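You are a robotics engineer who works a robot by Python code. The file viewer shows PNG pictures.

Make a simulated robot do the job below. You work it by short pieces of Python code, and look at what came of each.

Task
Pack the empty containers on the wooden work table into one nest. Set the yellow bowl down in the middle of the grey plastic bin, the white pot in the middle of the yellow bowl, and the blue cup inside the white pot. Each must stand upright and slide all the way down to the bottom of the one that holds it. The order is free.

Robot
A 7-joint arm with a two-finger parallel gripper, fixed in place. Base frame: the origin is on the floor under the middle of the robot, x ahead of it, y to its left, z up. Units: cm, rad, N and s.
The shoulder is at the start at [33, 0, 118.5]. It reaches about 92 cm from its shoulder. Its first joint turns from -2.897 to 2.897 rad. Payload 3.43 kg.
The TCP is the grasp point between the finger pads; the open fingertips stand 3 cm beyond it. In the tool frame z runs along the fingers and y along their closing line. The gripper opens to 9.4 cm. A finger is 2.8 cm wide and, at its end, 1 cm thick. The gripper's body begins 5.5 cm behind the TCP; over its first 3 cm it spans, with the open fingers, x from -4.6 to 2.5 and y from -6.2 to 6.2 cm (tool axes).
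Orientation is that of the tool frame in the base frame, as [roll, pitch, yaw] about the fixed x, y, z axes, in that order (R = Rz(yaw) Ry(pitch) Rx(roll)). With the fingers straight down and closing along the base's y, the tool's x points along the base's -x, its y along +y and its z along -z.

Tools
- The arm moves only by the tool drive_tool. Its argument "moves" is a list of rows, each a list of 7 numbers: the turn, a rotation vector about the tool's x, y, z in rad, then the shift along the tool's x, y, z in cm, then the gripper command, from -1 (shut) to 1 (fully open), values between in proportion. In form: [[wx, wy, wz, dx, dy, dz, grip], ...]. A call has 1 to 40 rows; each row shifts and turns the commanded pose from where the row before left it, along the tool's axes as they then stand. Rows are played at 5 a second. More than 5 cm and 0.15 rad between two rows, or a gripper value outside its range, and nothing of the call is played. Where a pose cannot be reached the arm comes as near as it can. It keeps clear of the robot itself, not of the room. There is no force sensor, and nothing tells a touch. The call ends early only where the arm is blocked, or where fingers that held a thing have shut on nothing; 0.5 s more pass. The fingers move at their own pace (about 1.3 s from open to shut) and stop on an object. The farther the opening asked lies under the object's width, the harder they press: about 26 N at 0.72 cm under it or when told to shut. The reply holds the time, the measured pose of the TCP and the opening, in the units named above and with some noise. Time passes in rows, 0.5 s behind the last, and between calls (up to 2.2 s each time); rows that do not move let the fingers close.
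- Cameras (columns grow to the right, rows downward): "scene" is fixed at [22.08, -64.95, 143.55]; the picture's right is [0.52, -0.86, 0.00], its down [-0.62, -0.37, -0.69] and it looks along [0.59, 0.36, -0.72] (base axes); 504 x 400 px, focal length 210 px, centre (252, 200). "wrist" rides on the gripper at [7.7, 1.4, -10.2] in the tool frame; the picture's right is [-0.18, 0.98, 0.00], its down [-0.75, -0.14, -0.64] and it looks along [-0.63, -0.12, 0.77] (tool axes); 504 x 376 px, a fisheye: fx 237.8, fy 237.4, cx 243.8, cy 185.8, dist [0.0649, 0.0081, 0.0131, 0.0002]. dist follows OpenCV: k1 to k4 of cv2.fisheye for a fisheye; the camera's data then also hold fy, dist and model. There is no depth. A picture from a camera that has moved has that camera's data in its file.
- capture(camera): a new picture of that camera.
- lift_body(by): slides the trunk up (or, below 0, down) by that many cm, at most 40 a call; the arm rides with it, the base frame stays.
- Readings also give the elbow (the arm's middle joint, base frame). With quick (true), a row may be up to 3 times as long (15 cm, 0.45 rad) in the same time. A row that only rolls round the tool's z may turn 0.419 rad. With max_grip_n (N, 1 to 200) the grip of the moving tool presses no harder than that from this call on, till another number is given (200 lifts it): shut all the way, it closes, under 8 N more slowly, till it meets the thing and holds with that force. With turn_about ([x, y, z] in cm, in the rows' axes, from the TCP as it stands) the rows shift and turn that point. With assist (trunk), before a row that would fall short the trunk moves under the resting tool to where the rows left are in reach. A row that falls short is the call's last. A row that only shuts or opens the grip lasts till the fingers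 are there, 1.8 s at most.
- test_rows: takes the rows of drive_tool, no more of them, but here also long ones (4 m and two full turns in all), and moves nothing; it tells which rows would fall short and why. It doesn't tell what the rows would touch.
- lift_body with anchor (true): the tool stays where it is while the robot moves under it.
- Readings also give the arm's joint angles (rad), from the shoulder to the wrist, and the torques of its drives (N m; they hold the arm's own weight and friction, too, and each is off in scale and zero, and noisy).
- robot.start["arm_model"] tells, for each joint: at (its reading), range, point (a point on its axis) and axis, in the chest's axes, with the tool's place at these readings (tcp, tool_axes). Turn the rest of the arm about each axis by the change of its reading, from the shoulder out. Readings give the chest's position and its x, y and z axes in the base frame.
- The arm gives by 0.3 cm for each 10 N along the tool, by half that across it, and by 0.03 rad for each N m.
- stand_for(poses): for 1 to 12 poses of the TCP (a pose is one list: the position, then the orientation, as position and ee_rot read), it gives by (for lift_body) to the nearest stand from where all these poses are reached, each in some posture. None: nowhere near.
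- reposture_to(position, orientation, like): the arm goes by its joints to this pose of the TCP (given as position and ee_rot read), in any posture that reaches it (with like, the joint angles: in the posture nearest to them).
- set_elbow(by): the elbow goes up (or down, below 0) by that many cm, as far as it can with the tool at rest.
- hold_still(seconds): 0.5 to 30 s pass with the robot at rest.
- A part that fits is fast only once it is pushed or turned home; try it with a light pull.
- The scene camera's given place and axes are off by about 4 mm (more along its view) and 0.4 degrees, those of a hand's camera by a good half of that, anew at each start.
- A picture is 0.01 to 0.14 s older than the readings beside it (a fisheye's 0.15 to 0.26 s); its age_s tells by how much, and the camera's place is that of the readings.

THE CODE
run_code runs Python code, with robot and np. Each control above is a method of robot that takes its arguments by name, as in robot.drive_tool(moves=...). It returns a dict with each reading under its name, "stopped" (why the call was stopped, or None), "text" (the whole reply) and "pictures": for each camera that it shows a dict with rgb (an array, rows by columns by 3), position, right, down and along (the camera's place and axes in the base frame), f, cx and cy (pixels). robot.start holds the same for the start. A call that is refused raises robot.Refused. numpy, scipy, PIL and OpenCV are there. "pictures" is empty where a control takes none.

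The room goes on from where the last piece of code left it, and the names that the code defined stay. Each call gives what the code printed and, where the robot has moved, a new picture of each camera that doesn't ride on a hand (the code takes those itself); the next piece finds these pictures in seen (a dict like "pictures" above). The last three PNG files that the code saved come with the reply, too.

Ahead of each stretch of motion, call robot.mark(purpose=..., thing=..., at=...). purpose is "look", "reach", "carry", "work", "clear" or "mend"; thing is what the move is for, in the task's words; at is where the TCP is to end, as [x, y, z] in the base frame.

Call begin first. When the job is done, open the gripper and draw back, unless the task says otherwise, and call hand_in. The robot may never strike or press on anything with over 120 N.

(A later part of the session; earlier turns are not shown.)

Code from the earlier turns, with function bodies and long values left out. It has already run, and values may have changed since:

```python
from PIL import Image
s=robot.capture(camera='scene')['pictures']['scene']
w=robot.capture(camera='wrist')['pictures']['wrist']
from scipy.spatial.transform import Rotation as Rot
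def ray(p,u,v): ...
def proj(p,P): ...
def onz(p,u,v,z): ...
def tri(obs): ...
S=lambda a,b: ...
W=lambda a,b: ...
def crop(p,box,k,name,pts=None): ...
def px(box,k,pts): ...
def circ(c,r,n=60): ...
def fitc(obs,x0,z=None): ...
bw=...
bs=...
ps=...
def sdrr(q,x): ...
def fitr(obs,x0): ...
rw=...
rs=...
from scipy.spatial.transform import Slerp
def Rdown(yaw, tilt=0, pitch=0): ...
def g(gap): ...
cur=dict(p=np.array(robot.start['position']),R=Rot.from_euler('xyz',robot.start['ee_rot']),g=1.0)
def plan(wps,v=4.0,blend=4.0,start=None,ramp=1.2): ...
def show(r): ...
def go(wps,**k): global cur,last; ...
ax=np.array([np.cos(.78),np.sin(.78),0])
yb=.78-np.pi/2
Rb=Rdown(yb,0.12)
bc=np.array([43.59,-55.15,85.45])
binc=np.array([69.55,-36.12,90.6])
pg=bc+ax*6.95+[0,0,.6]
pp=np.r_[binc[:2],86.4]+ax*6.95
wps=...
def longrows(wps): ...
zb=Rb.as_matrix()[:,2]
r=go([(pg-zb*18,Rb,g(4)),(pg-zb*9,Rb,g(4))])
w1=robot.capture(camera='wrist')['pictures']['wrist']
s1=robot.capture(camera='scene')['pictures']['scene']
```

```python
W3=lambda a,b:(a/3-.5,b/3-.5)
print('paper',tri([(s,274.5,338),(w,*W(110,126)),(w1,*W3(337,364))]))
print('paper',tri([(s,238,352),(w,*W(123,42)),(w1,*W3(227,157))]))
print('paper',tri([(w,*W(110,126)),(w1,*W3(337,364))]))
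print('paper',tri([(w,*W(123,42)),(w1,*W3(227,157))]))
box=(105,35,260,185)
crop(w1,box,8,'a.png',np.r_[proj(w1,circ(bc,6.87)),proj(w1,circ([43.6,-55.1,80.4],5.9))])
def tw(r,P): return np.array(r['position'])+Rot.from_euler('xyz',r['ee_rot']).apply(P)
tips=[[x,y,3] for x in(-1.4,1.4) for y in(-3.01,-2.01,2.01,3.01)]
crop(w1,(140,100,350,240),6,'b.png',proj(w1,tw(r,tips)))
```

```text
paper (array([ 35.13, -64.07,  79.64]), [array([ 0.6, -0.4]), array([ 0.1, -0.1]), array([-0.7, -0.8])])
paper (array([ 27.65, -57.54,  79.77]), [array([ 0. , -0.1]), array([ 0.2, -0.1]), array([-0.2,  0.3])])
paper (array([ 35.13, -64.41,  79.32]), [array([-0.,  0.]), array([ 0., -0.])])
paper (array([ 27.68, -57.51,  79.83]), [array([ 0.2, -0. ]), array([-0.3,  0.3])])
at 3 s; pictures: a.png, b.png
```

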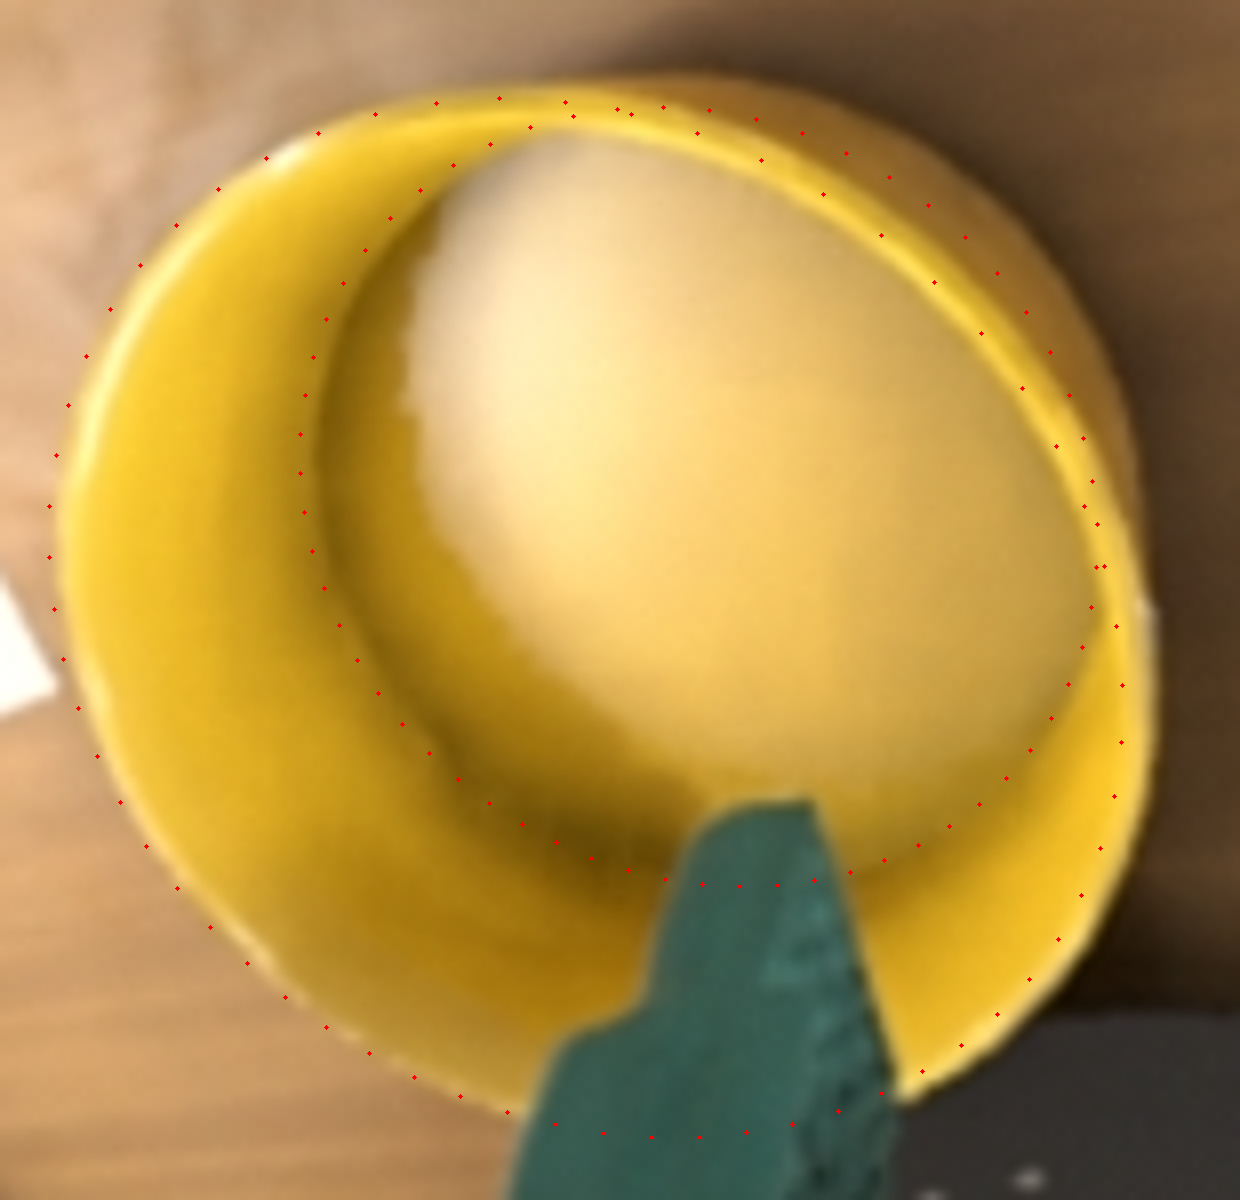

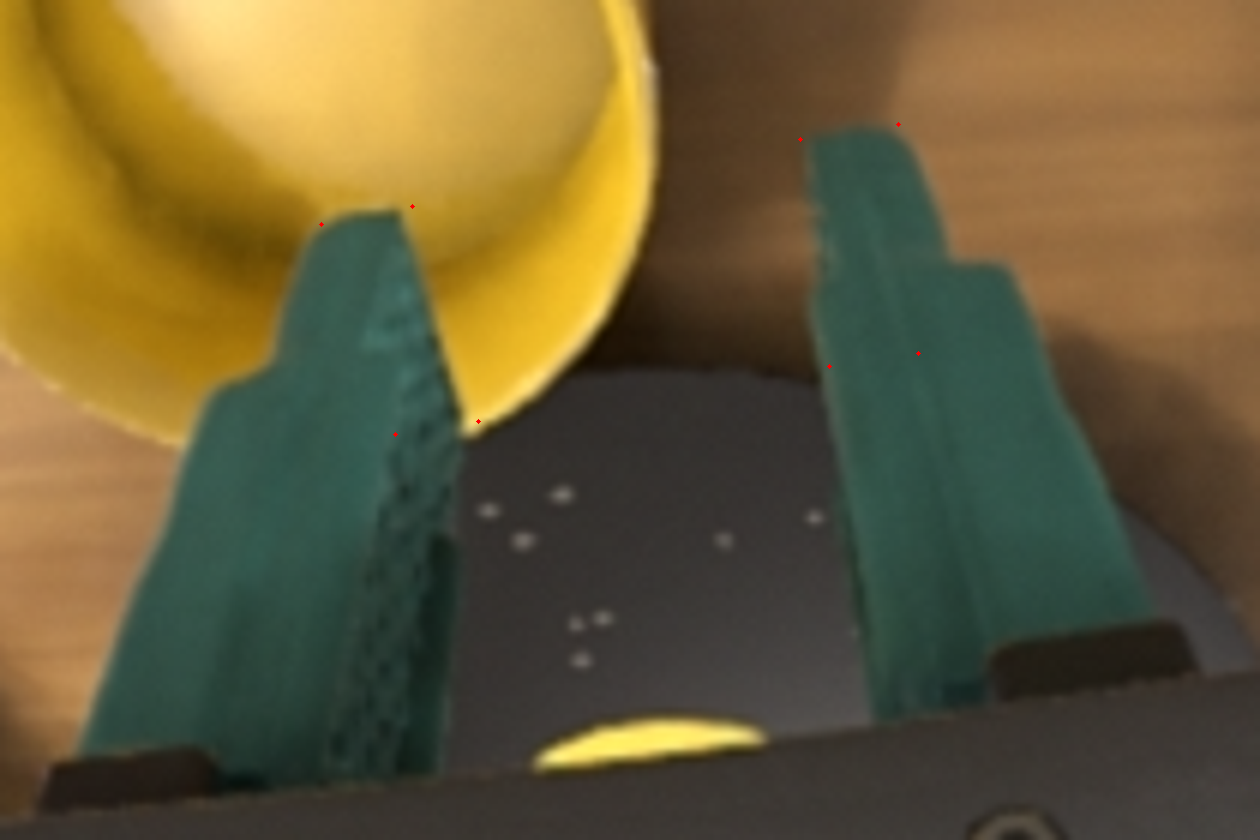

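```python
b1=px((105,35),8,[(290,157),(170,260),(95,420),(72,560),(100,710),(250,940),(420,1065),(905,1085),(1030,985),(1120,830),(1138,640),(1085,460),(960,285),(780,160),(600,110),(440,107)])
print(fitc([(w,bw),(s,bs),(w1,b1)],[42,-55,7,87]),fitc([(w,bw),(w1,b1)],[42,-55,7,87]))
f1=px((105,35),8,[(440,205),(360,295),(320,430),(335,570),(400,715),(490,810),(950,830),(1060,720),(1098,630)])
for z in(80,80.3,80.6):print(z,fitc([(w1,f1)],[42,-55,7,87],z))
o1=px((105,35),8,[(660,72),(780,82),(900,130),(1020,230),(1100,345),(1135,450)])
for z in(79.7,80,80.3):print(z,[round(float(np.linalg.norm(onz(w1,*q,z)[:2]-[43.7,-54.95])),2) for q in o1])
r1=[W3(*q) for q in[(1480,178),(1390,174),(1320,195),(1268,260),(1238,400),(1210,520),(1180,630),(1260,728),(1400,712),(1490,700)]]
print(fitr([(w,rw),(s,rs),(w1,r1)],[68,-35,.8,12,9,2,92]))
p1=[W3(*q) for q in[(1505,742),(1460,770),(1430,802),(1450,817),(1500,808)]]
print(fitc([(s,ps),(w1,p1)],[88,-42,4,90]))
```

```text
(array([ 43.7 , -55.16,   6.87,  85.25]), np.float64(0.12859220939634733)) (array([ 43.78, -55.08,   6.82,  85.42]), np.float64(0.09753762983700597))
80 (array([ 43.8 , -55.41,   5.91]), np.float64(0.06793531289702721))
80.3 (array([ 43.82, -55.25,   5.84]), np.float64(0.0671171437332733))
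80.6 (array([ 43.85, -55.09,   5.77]), np.float64(0.0662989745695185))
79.7 [6.18, 6.18, 6.17, 6.14, 6.2, 6.25]
80 [6.22, 6.25, 6.25, 6.22, 6.27, 6.29]
80.3 [6.26, 6.31, 6.32, 6.3, 6.34, 6.35]
(array([ 69.68, -36.06,   0.78,  12.58,   9.47,   2.68,  90.5 ]), np.float64(0.10966604251123499))
(array([ 87.98, -41.72,   3.83,  90.  ]), np.float64(0.09931782670578031))
at 3 s; pictures: none, as the robot has not moved
```

```python
Rt=Rot.from_euler('xyz',r['ee_rot']);c0=Rt.inv().apply(w1['position']-np.array(r['position']));print(c0)
for q in[(1157,618),(312,718),(1005,610),(445,682),(922,433),(527,495)]:
    d=Rt.inv().apply(ray(w1,*W3(*q)));print(q,[c0+d*(x-c0[0])/d[0] for x in(1.4,2.0,2.5)])
```

```text
[  7.68   1.41 -10.15]
(1157, 618) [array([ 1.4 ,  5.33, -4.76]), array([ 2.  ,  4.96, -5.27]), array([ 2.5 ,  4.65, -5.7 ])]
(312, 718) [array([ 1.4 , -5.84, -4.67]), array([ 2.  , -5.15, -5.19]), array([ 2.5 , -4.57, -5.63])]
(1005, 610) [array([ 1.4 ,  3.56, -4.23]), array([ 2.  ,  3.36, -4.79]), array([ 2.5 ,  3.18, -5.27])]
(445, 682) [array([ 1.4 , -3.72, -4.22]), array([ 2.  , -3.23, -4.79]), array([ 2.5 , -2.82, -5.26])]
(922, 433) [array([1.4 , 3.43, 0.02]), array([ 2.  ,  3.24, -0.95]), array([ 2.5 ,  3.07, -1.76])]
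(527, 495) [array([ 1.4, -3.5,  0.1]), array([ 2.  , -3.03, -0.88]), array([ 2.5 , -2.64, -1.7 ])]
at 3 s; pictures: none, as the robot has not moved
```

```python
bc=np.array([43.76,-55.1,85.3]);Rb=Rdown(yb,0.14)
pg=np.r_[bc[:2],85.95]+ax*6.88
robot.mark(purpose='reach',thing='yellow bowl',at=pg.tolist())
def run(rows,end,**k):
    global cur,last
    r=robot.drive_tool(moves=rows,**k);last=r;show(r)
    print('err',np.array(r['position'])-end['p'],np.round((end['R'].inv()*Rot.from_euler('xyz',r['ee_rot'])).as_rotvec(),3).tolist())
    cur=dict(end,g=rows[-1][6]) if not r['stopped'] else dict(p=np.array(r['position']),R=Rot.from_euler('xyz',r['ee_rot']),g=rows[-1][6])
    return r
rows,end=plan([(pg,Rb,g(3))],v=3,ramp=.9)
r=run(rows+[[0,0,0,0,0,0,-1]],end)
def snap():
    return robot.capture(camera='wrist')['pictures']['wrist'],robot.capture(camera='scene')['pictures']['scene']
w2,s2=snap();r2=r;crop(w2,(0,0,504,376),3,'w.png',proj(w2,circ(bc,6.85)))
```

```text
{'stopped': None, 'time_s': 5.6, 'position': [48.57, -50.25, 85.88], 'ee_rot': [-3.003, 0.002, 2.352], 'finger_gap': 0.71, 'joint angles': [0.436, 1.379, 1.688, 1.466, -1.447, -1.312, -1.121], 'joint torques': [1.02, 18.75, -9.14, 1.32, -0.87, 0.17, -0.07], 'elbow': [64.52, -18.8, 111.21]}
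err [-0.08  0.01 -0.07] [-0.001, -0.002, -0.001]
at 6 s; pictures: scene, w.png
```

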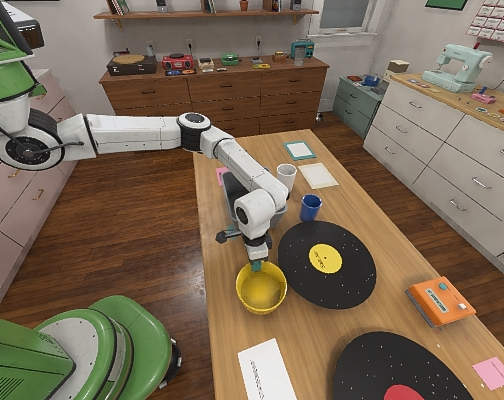

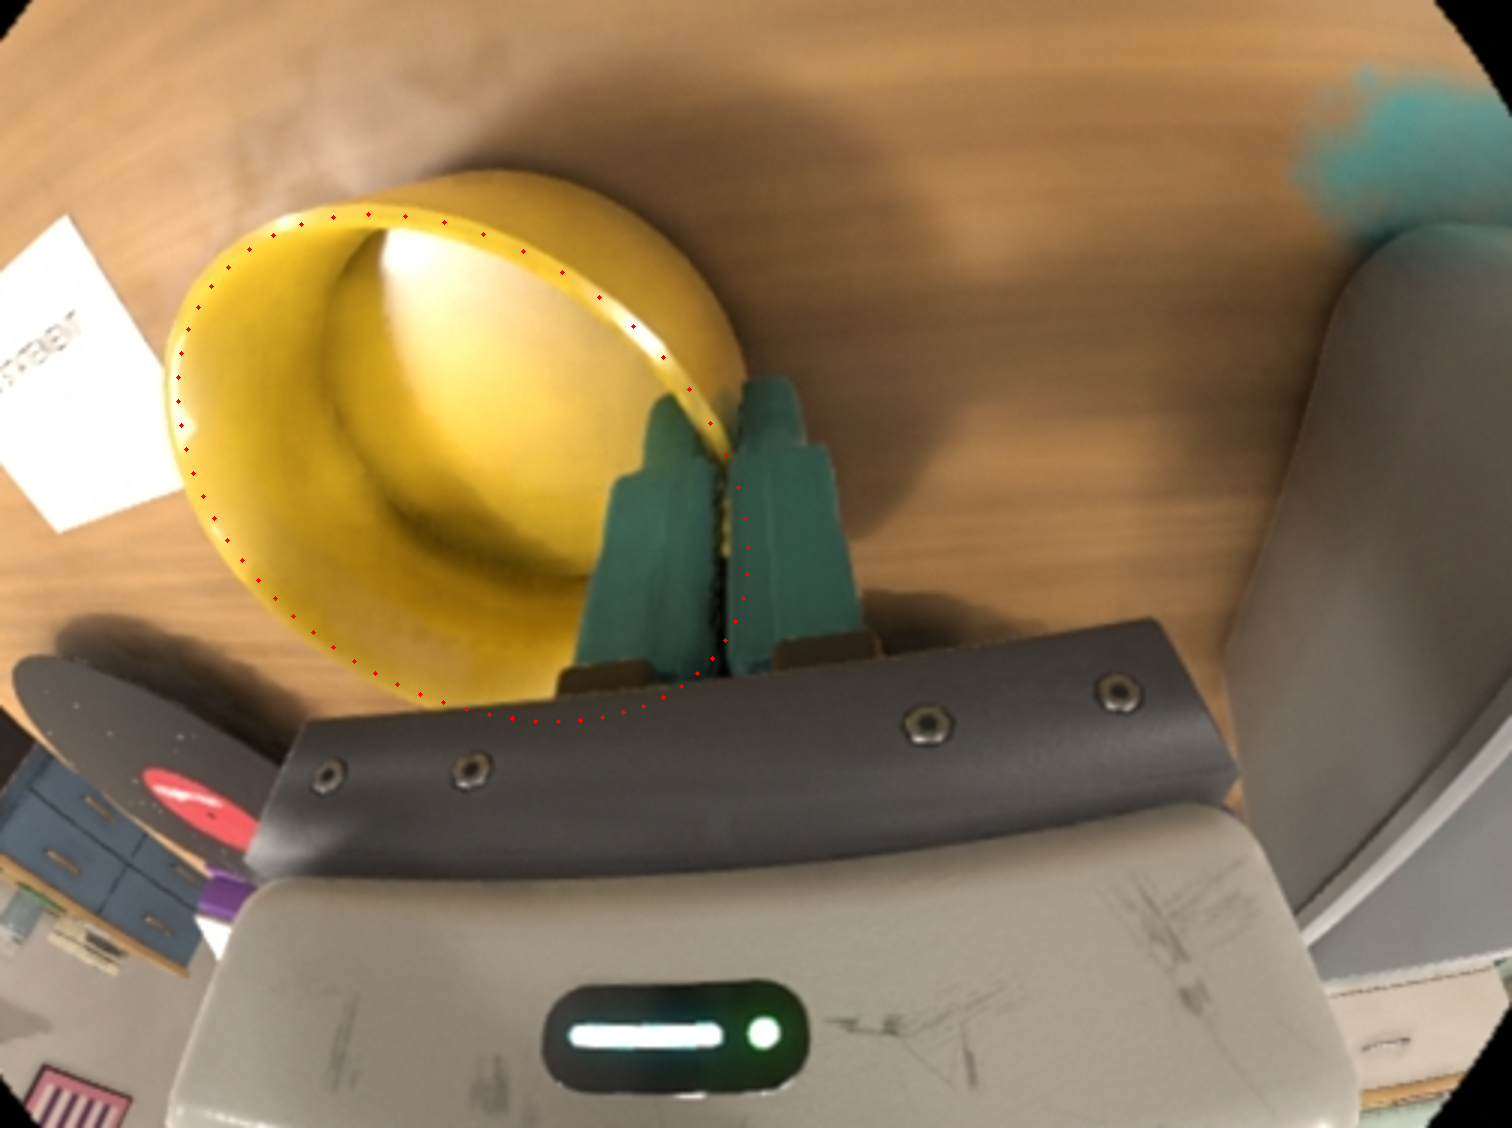

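```python
binc=np.array([69.68,-36.06,90.5]);pp=np.r_[binc[:2],86.3]+ax*6.88
robot.mark(purpose='carry',thing='yellow bowl',at=pp.tolist())
r=go([(pg+[0,0,15],Rb,-1),(pp+[0,0,14],Rb,-1)],blend=7)
w3,s3=snap();r3=r
def rr(x,n=80,z=None):
    out=[];c,sn=np.cos(x[2]),np.sin(x[2])
    for k,(sx,sy) in enumerate([(1,1),(-1,1),(-1,-1),(1,-1)]):
        for t in np.linspace(0,np.pi/2,5)+k*np.pi/2: out.append([sx*(x[3]-x[5])+x[5]*np.cos(t),sy*(x[4]-x[5])+x[5]*np.sin(t)])
    for t in np.linspace(-1,1,9):
        out+=[[t*(x[3]-x[5]),x[4]],[t*(x[3]-x[5]),-x[4]],[x[3],t*(x[4]-x[5])],[-x[3],t*(x[4]-x[5])]]
    o=np.array(out);return np.c_[x[0]+c*o[:,0]-sn*o[:,1],x[1]+sn*o[:,0]+c*o[:,1],np.full(len(o),x[6])]
BIN=[69.68,-36.06,.78,12.58,9.47,2.68,90.5]
crop(w3,(0,0,504,376),3,'w.png',proj(w3,np.r_[circ(bc-pg+cur['p'],6.85),rr(BIN)]));crop(s3,(190,110,350,270),6,'s.png',proj(s3,circ(bc-pg+cur['p'],6.85,30)))
```

```text
{'stopped': 'stopped in row 7: the held thing left the tool; the commanded pose is now the measured one', 'time_s': 7.3, 'position': [52.35, -47.68, 100.4], 'ee_rot': [-2.998, 0.002, 2.346], 'finger_gap': 0.01, 'joint angles': [0.318, 1.573, 1.518, 1.567, -1.635, -1.496, -1.091], 'joint torques': [0.02, 18.56, -9.96, 0.18, -1.19, 0.16, -0.08], 'elbow': [67.16, -15.35, 118.55]}
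err [-22.22 -16.46   0.1 ] [0.004, -0.001, 0.005]
at 7 s; pictures: scene, w.png, s.png
```

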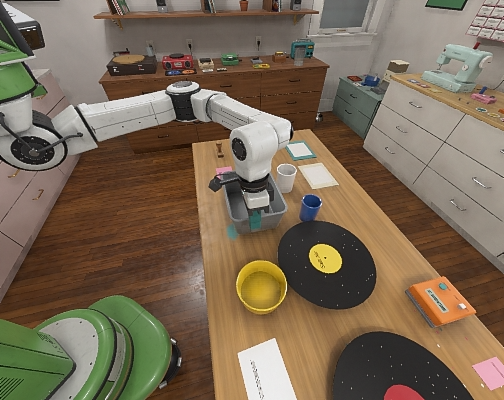

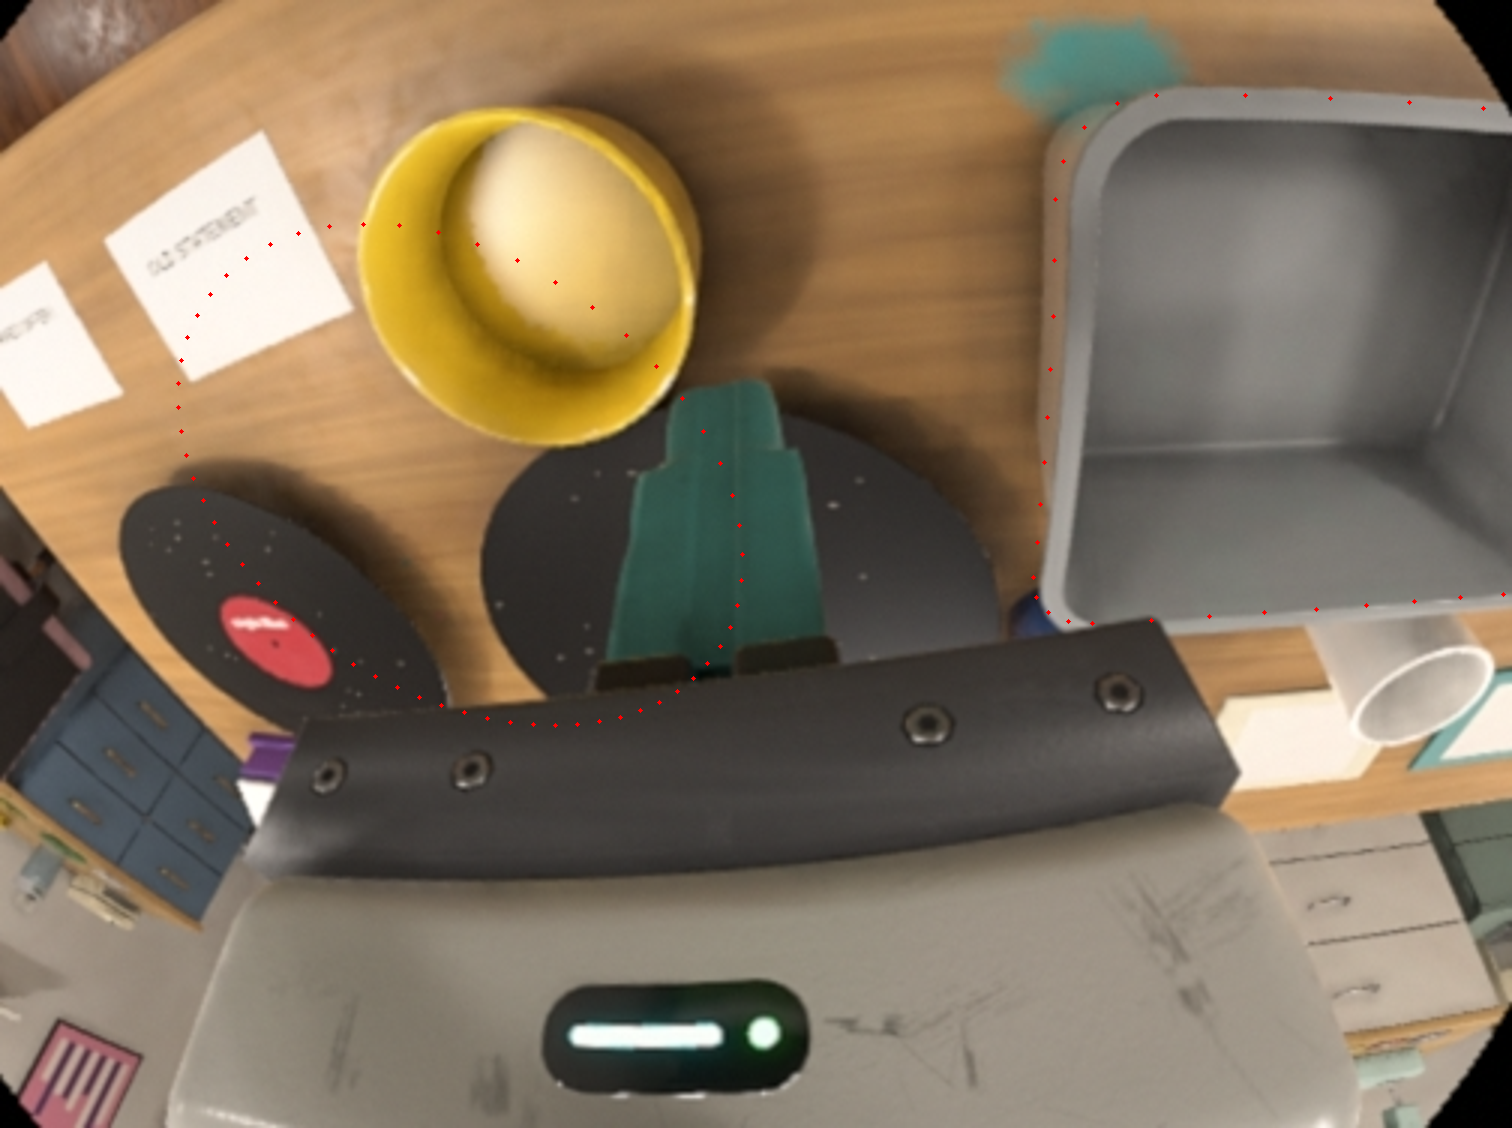

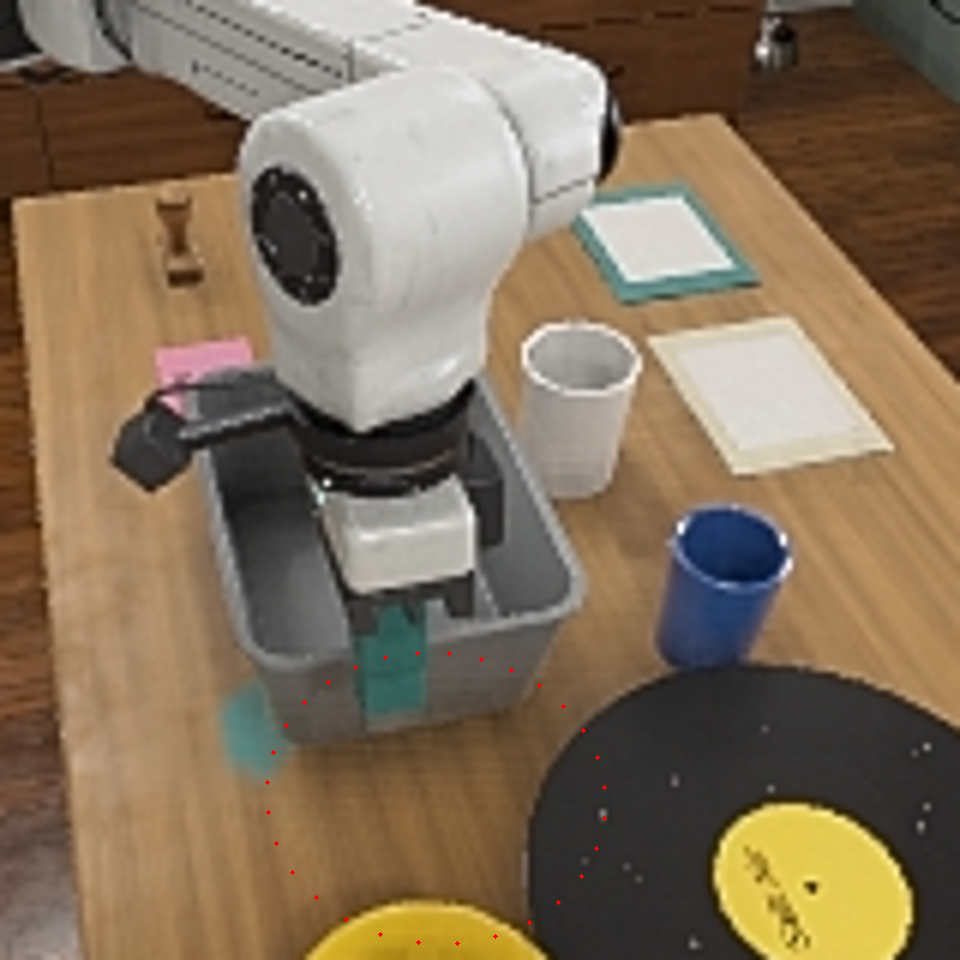

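```python
a=[np.array(Image.fromarray(q['rgb']).crop((225,245,300,325)).resize((525,560),Image.BICUBIC)) for q in(s,s2,s3)]
Image.fromarray(np.hstack(a)).save('a.png')
crop(w2,(170,100,310,240),9,'b.png')
crop(w3,(110,25,245,160),9,'c.png',proj(w3,circ(bc,6.85)))
print(r2['text']);print(r3['text'])
```

```text
time_s: 5.6
position: [48.57, -50.25, 85.88]
ee_rot: [-3.003, 0.002, 2.352]
finger_gap: 0.71
joint angles: [0.436, 1.379, 1.688, 1.466, -1.447, -1.312, -1.121]
joint torques: [1.02, 18.75, -9.14, 1.32, -0.87, 0.17, -0.07]
elbow: [64.52, -18.8, 111.21]
joints allow a turn about the tool's z of: [4.014, -1.92]
trunk travel left (down, up): [-38.0, 23.0]
chest position: [33.0, -0.07, 118.55]
chest axes: [[1.0, 0.0, -0.0001], [0.0, 1.0, 0.0001], [0.0001, -0.0001, 1.0]]
time_s: 7.3
position: [52.35, -47.68, 100.4]
ee_rot: [-2.998, 0.002, 2.346]
finger_gap: 0.01
joint angles: [0.318, 1.573, 1.518, 1.567, -1.635, -1.496, -1.091]
joint torques: [0.02, 18.56, -9.96, 0.18, -1.19, 0.16, -0.08]
elbow: [67.16, -15.35, 118.55]
joints allow a turn about the tool's z of: [4.014, -1.92]
trunk travel left (down, up): [-37.9, 23.1]
chest position: [32.96, -0.02, 118.31]
chest axes: [[1.0, -0.0003, -0.0002], [0.0003, 1.0, 0.0001], [0.0002, -0.0001, 1.0]]
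stopped in row 7: the held thing left the tool; the commanded pose is now the measured one
at 7 s; pictures: a.png, b.png, c.png
```

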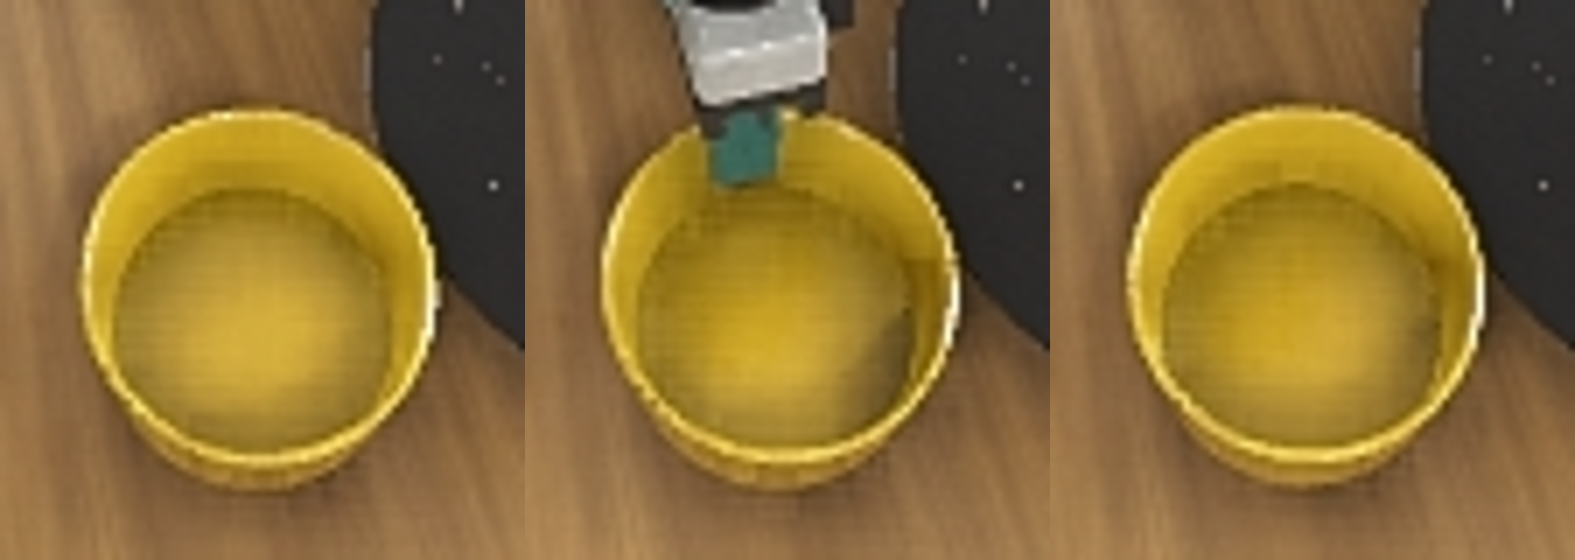

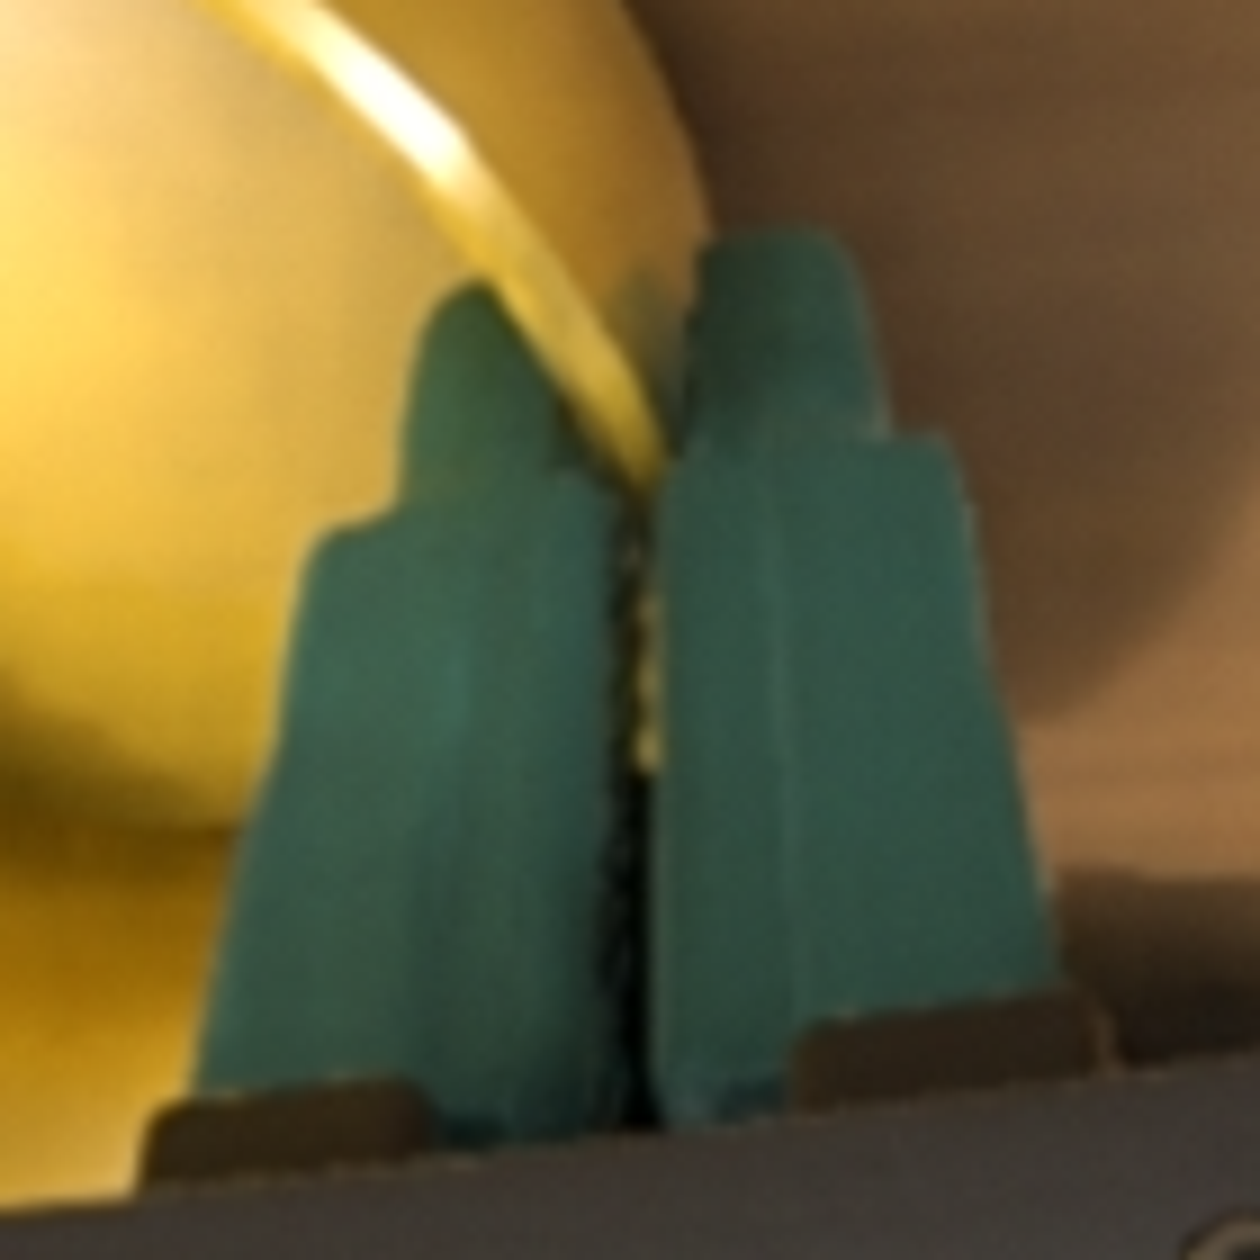

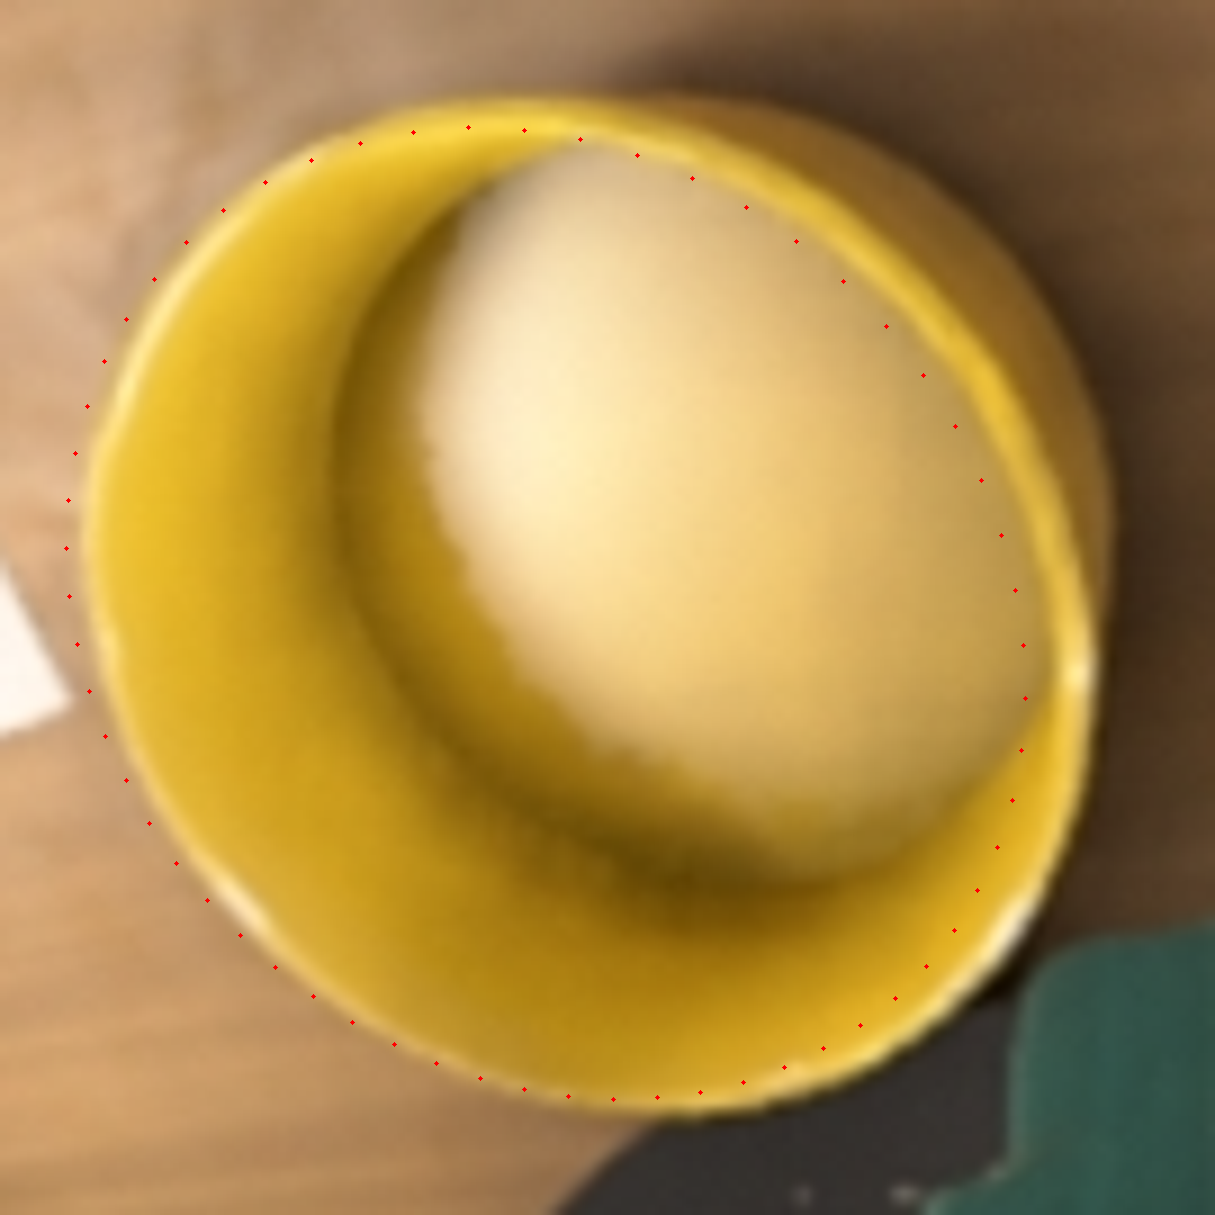

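```python
crop(s,(90,70,180,165),12,'a.png')
crop(w,(85,105,435,260),4,'b.png')
crop(w2,(40,45,280,245),6,'c.png')
```

```text
at 7 s; pictures: a.png, b.png, c.png
```

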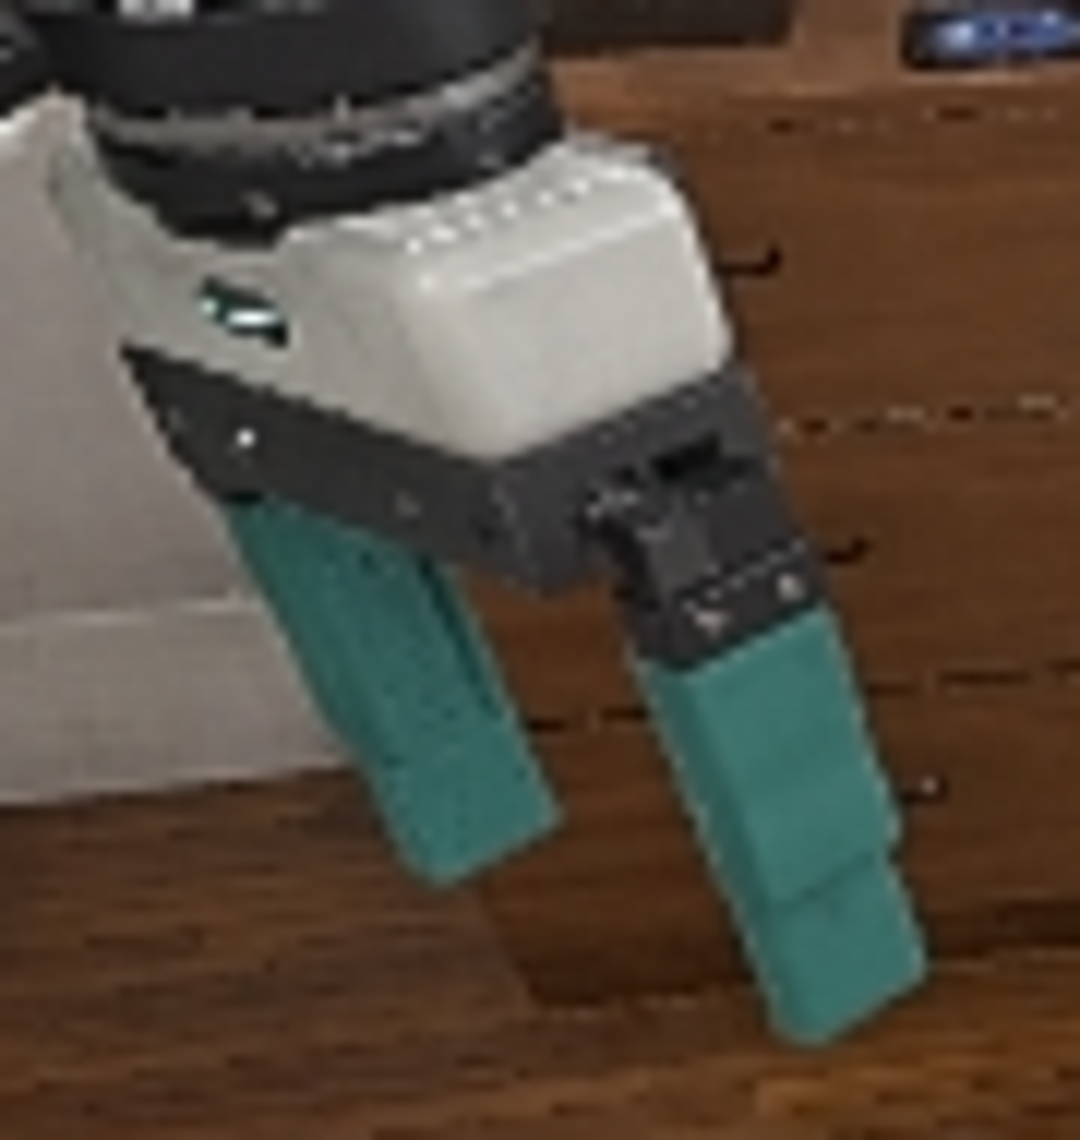

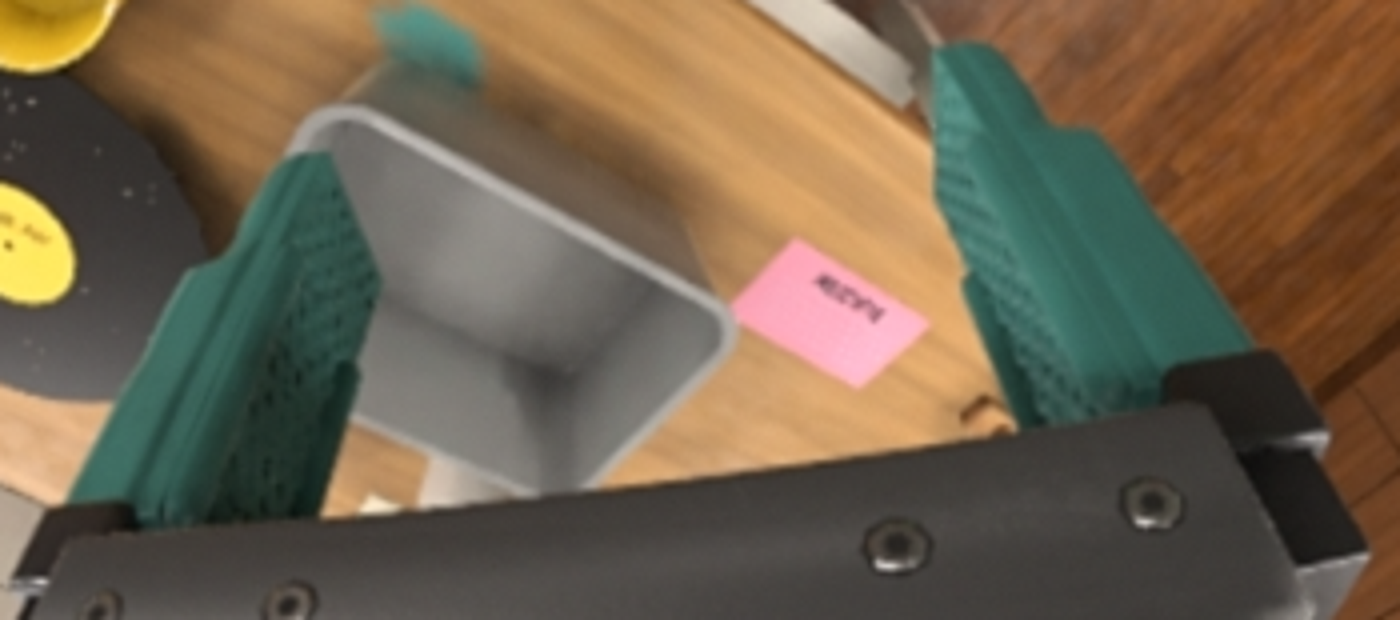

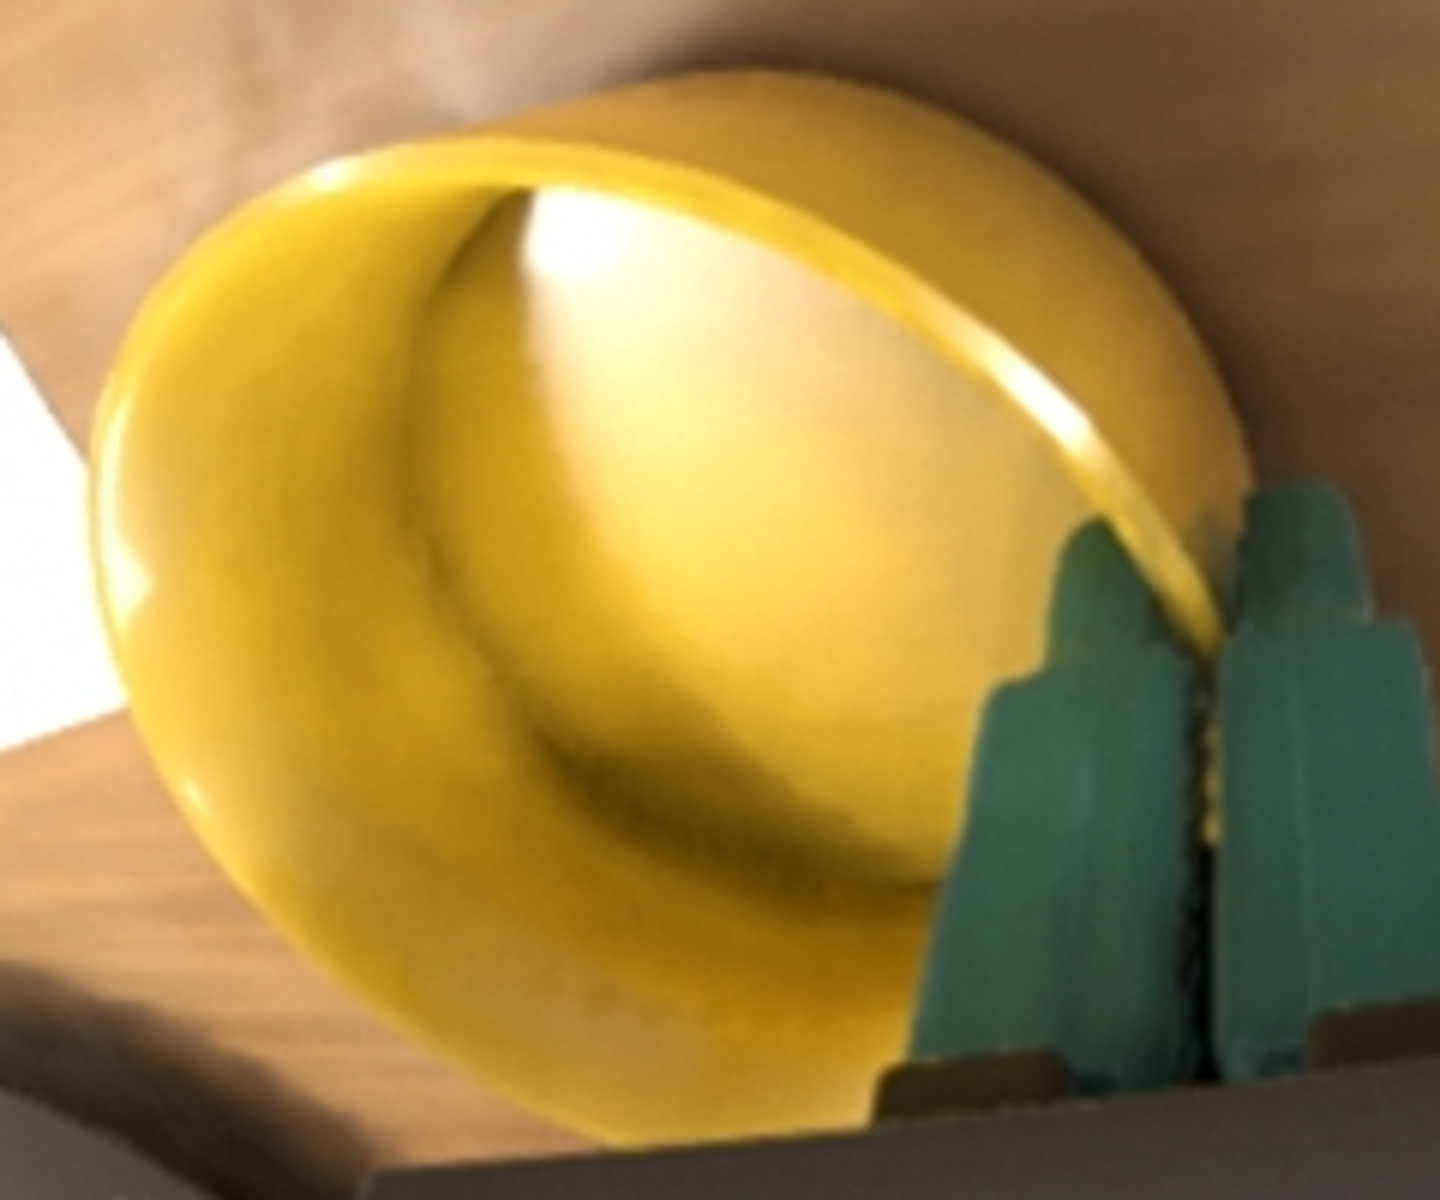

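```python
c=robot.capture(camera='wrist');print(c['text']);w4=c['pictures']['wrist'];print(w4['position'],w3['position'],w4['along'],w3['along'])
crop(w4,(110,25,245,160),9,'a.png',proj(w4,circ(bc,6.85)))
crop(w4,(324,15,504,255),5,'b.png',proj(w4,np.r_[rr(BIN),circ([87.98,-41.72,90],3.83,20)]))
```

```text
taken
[ 48.95 -40.1  110.22] [ 48.95 -40.1  110.22] [ 0.28 -0.61 -0.74] [ 0.28 -0.61 -0.74]
at 7 s; pictures: a.png, b.png
```

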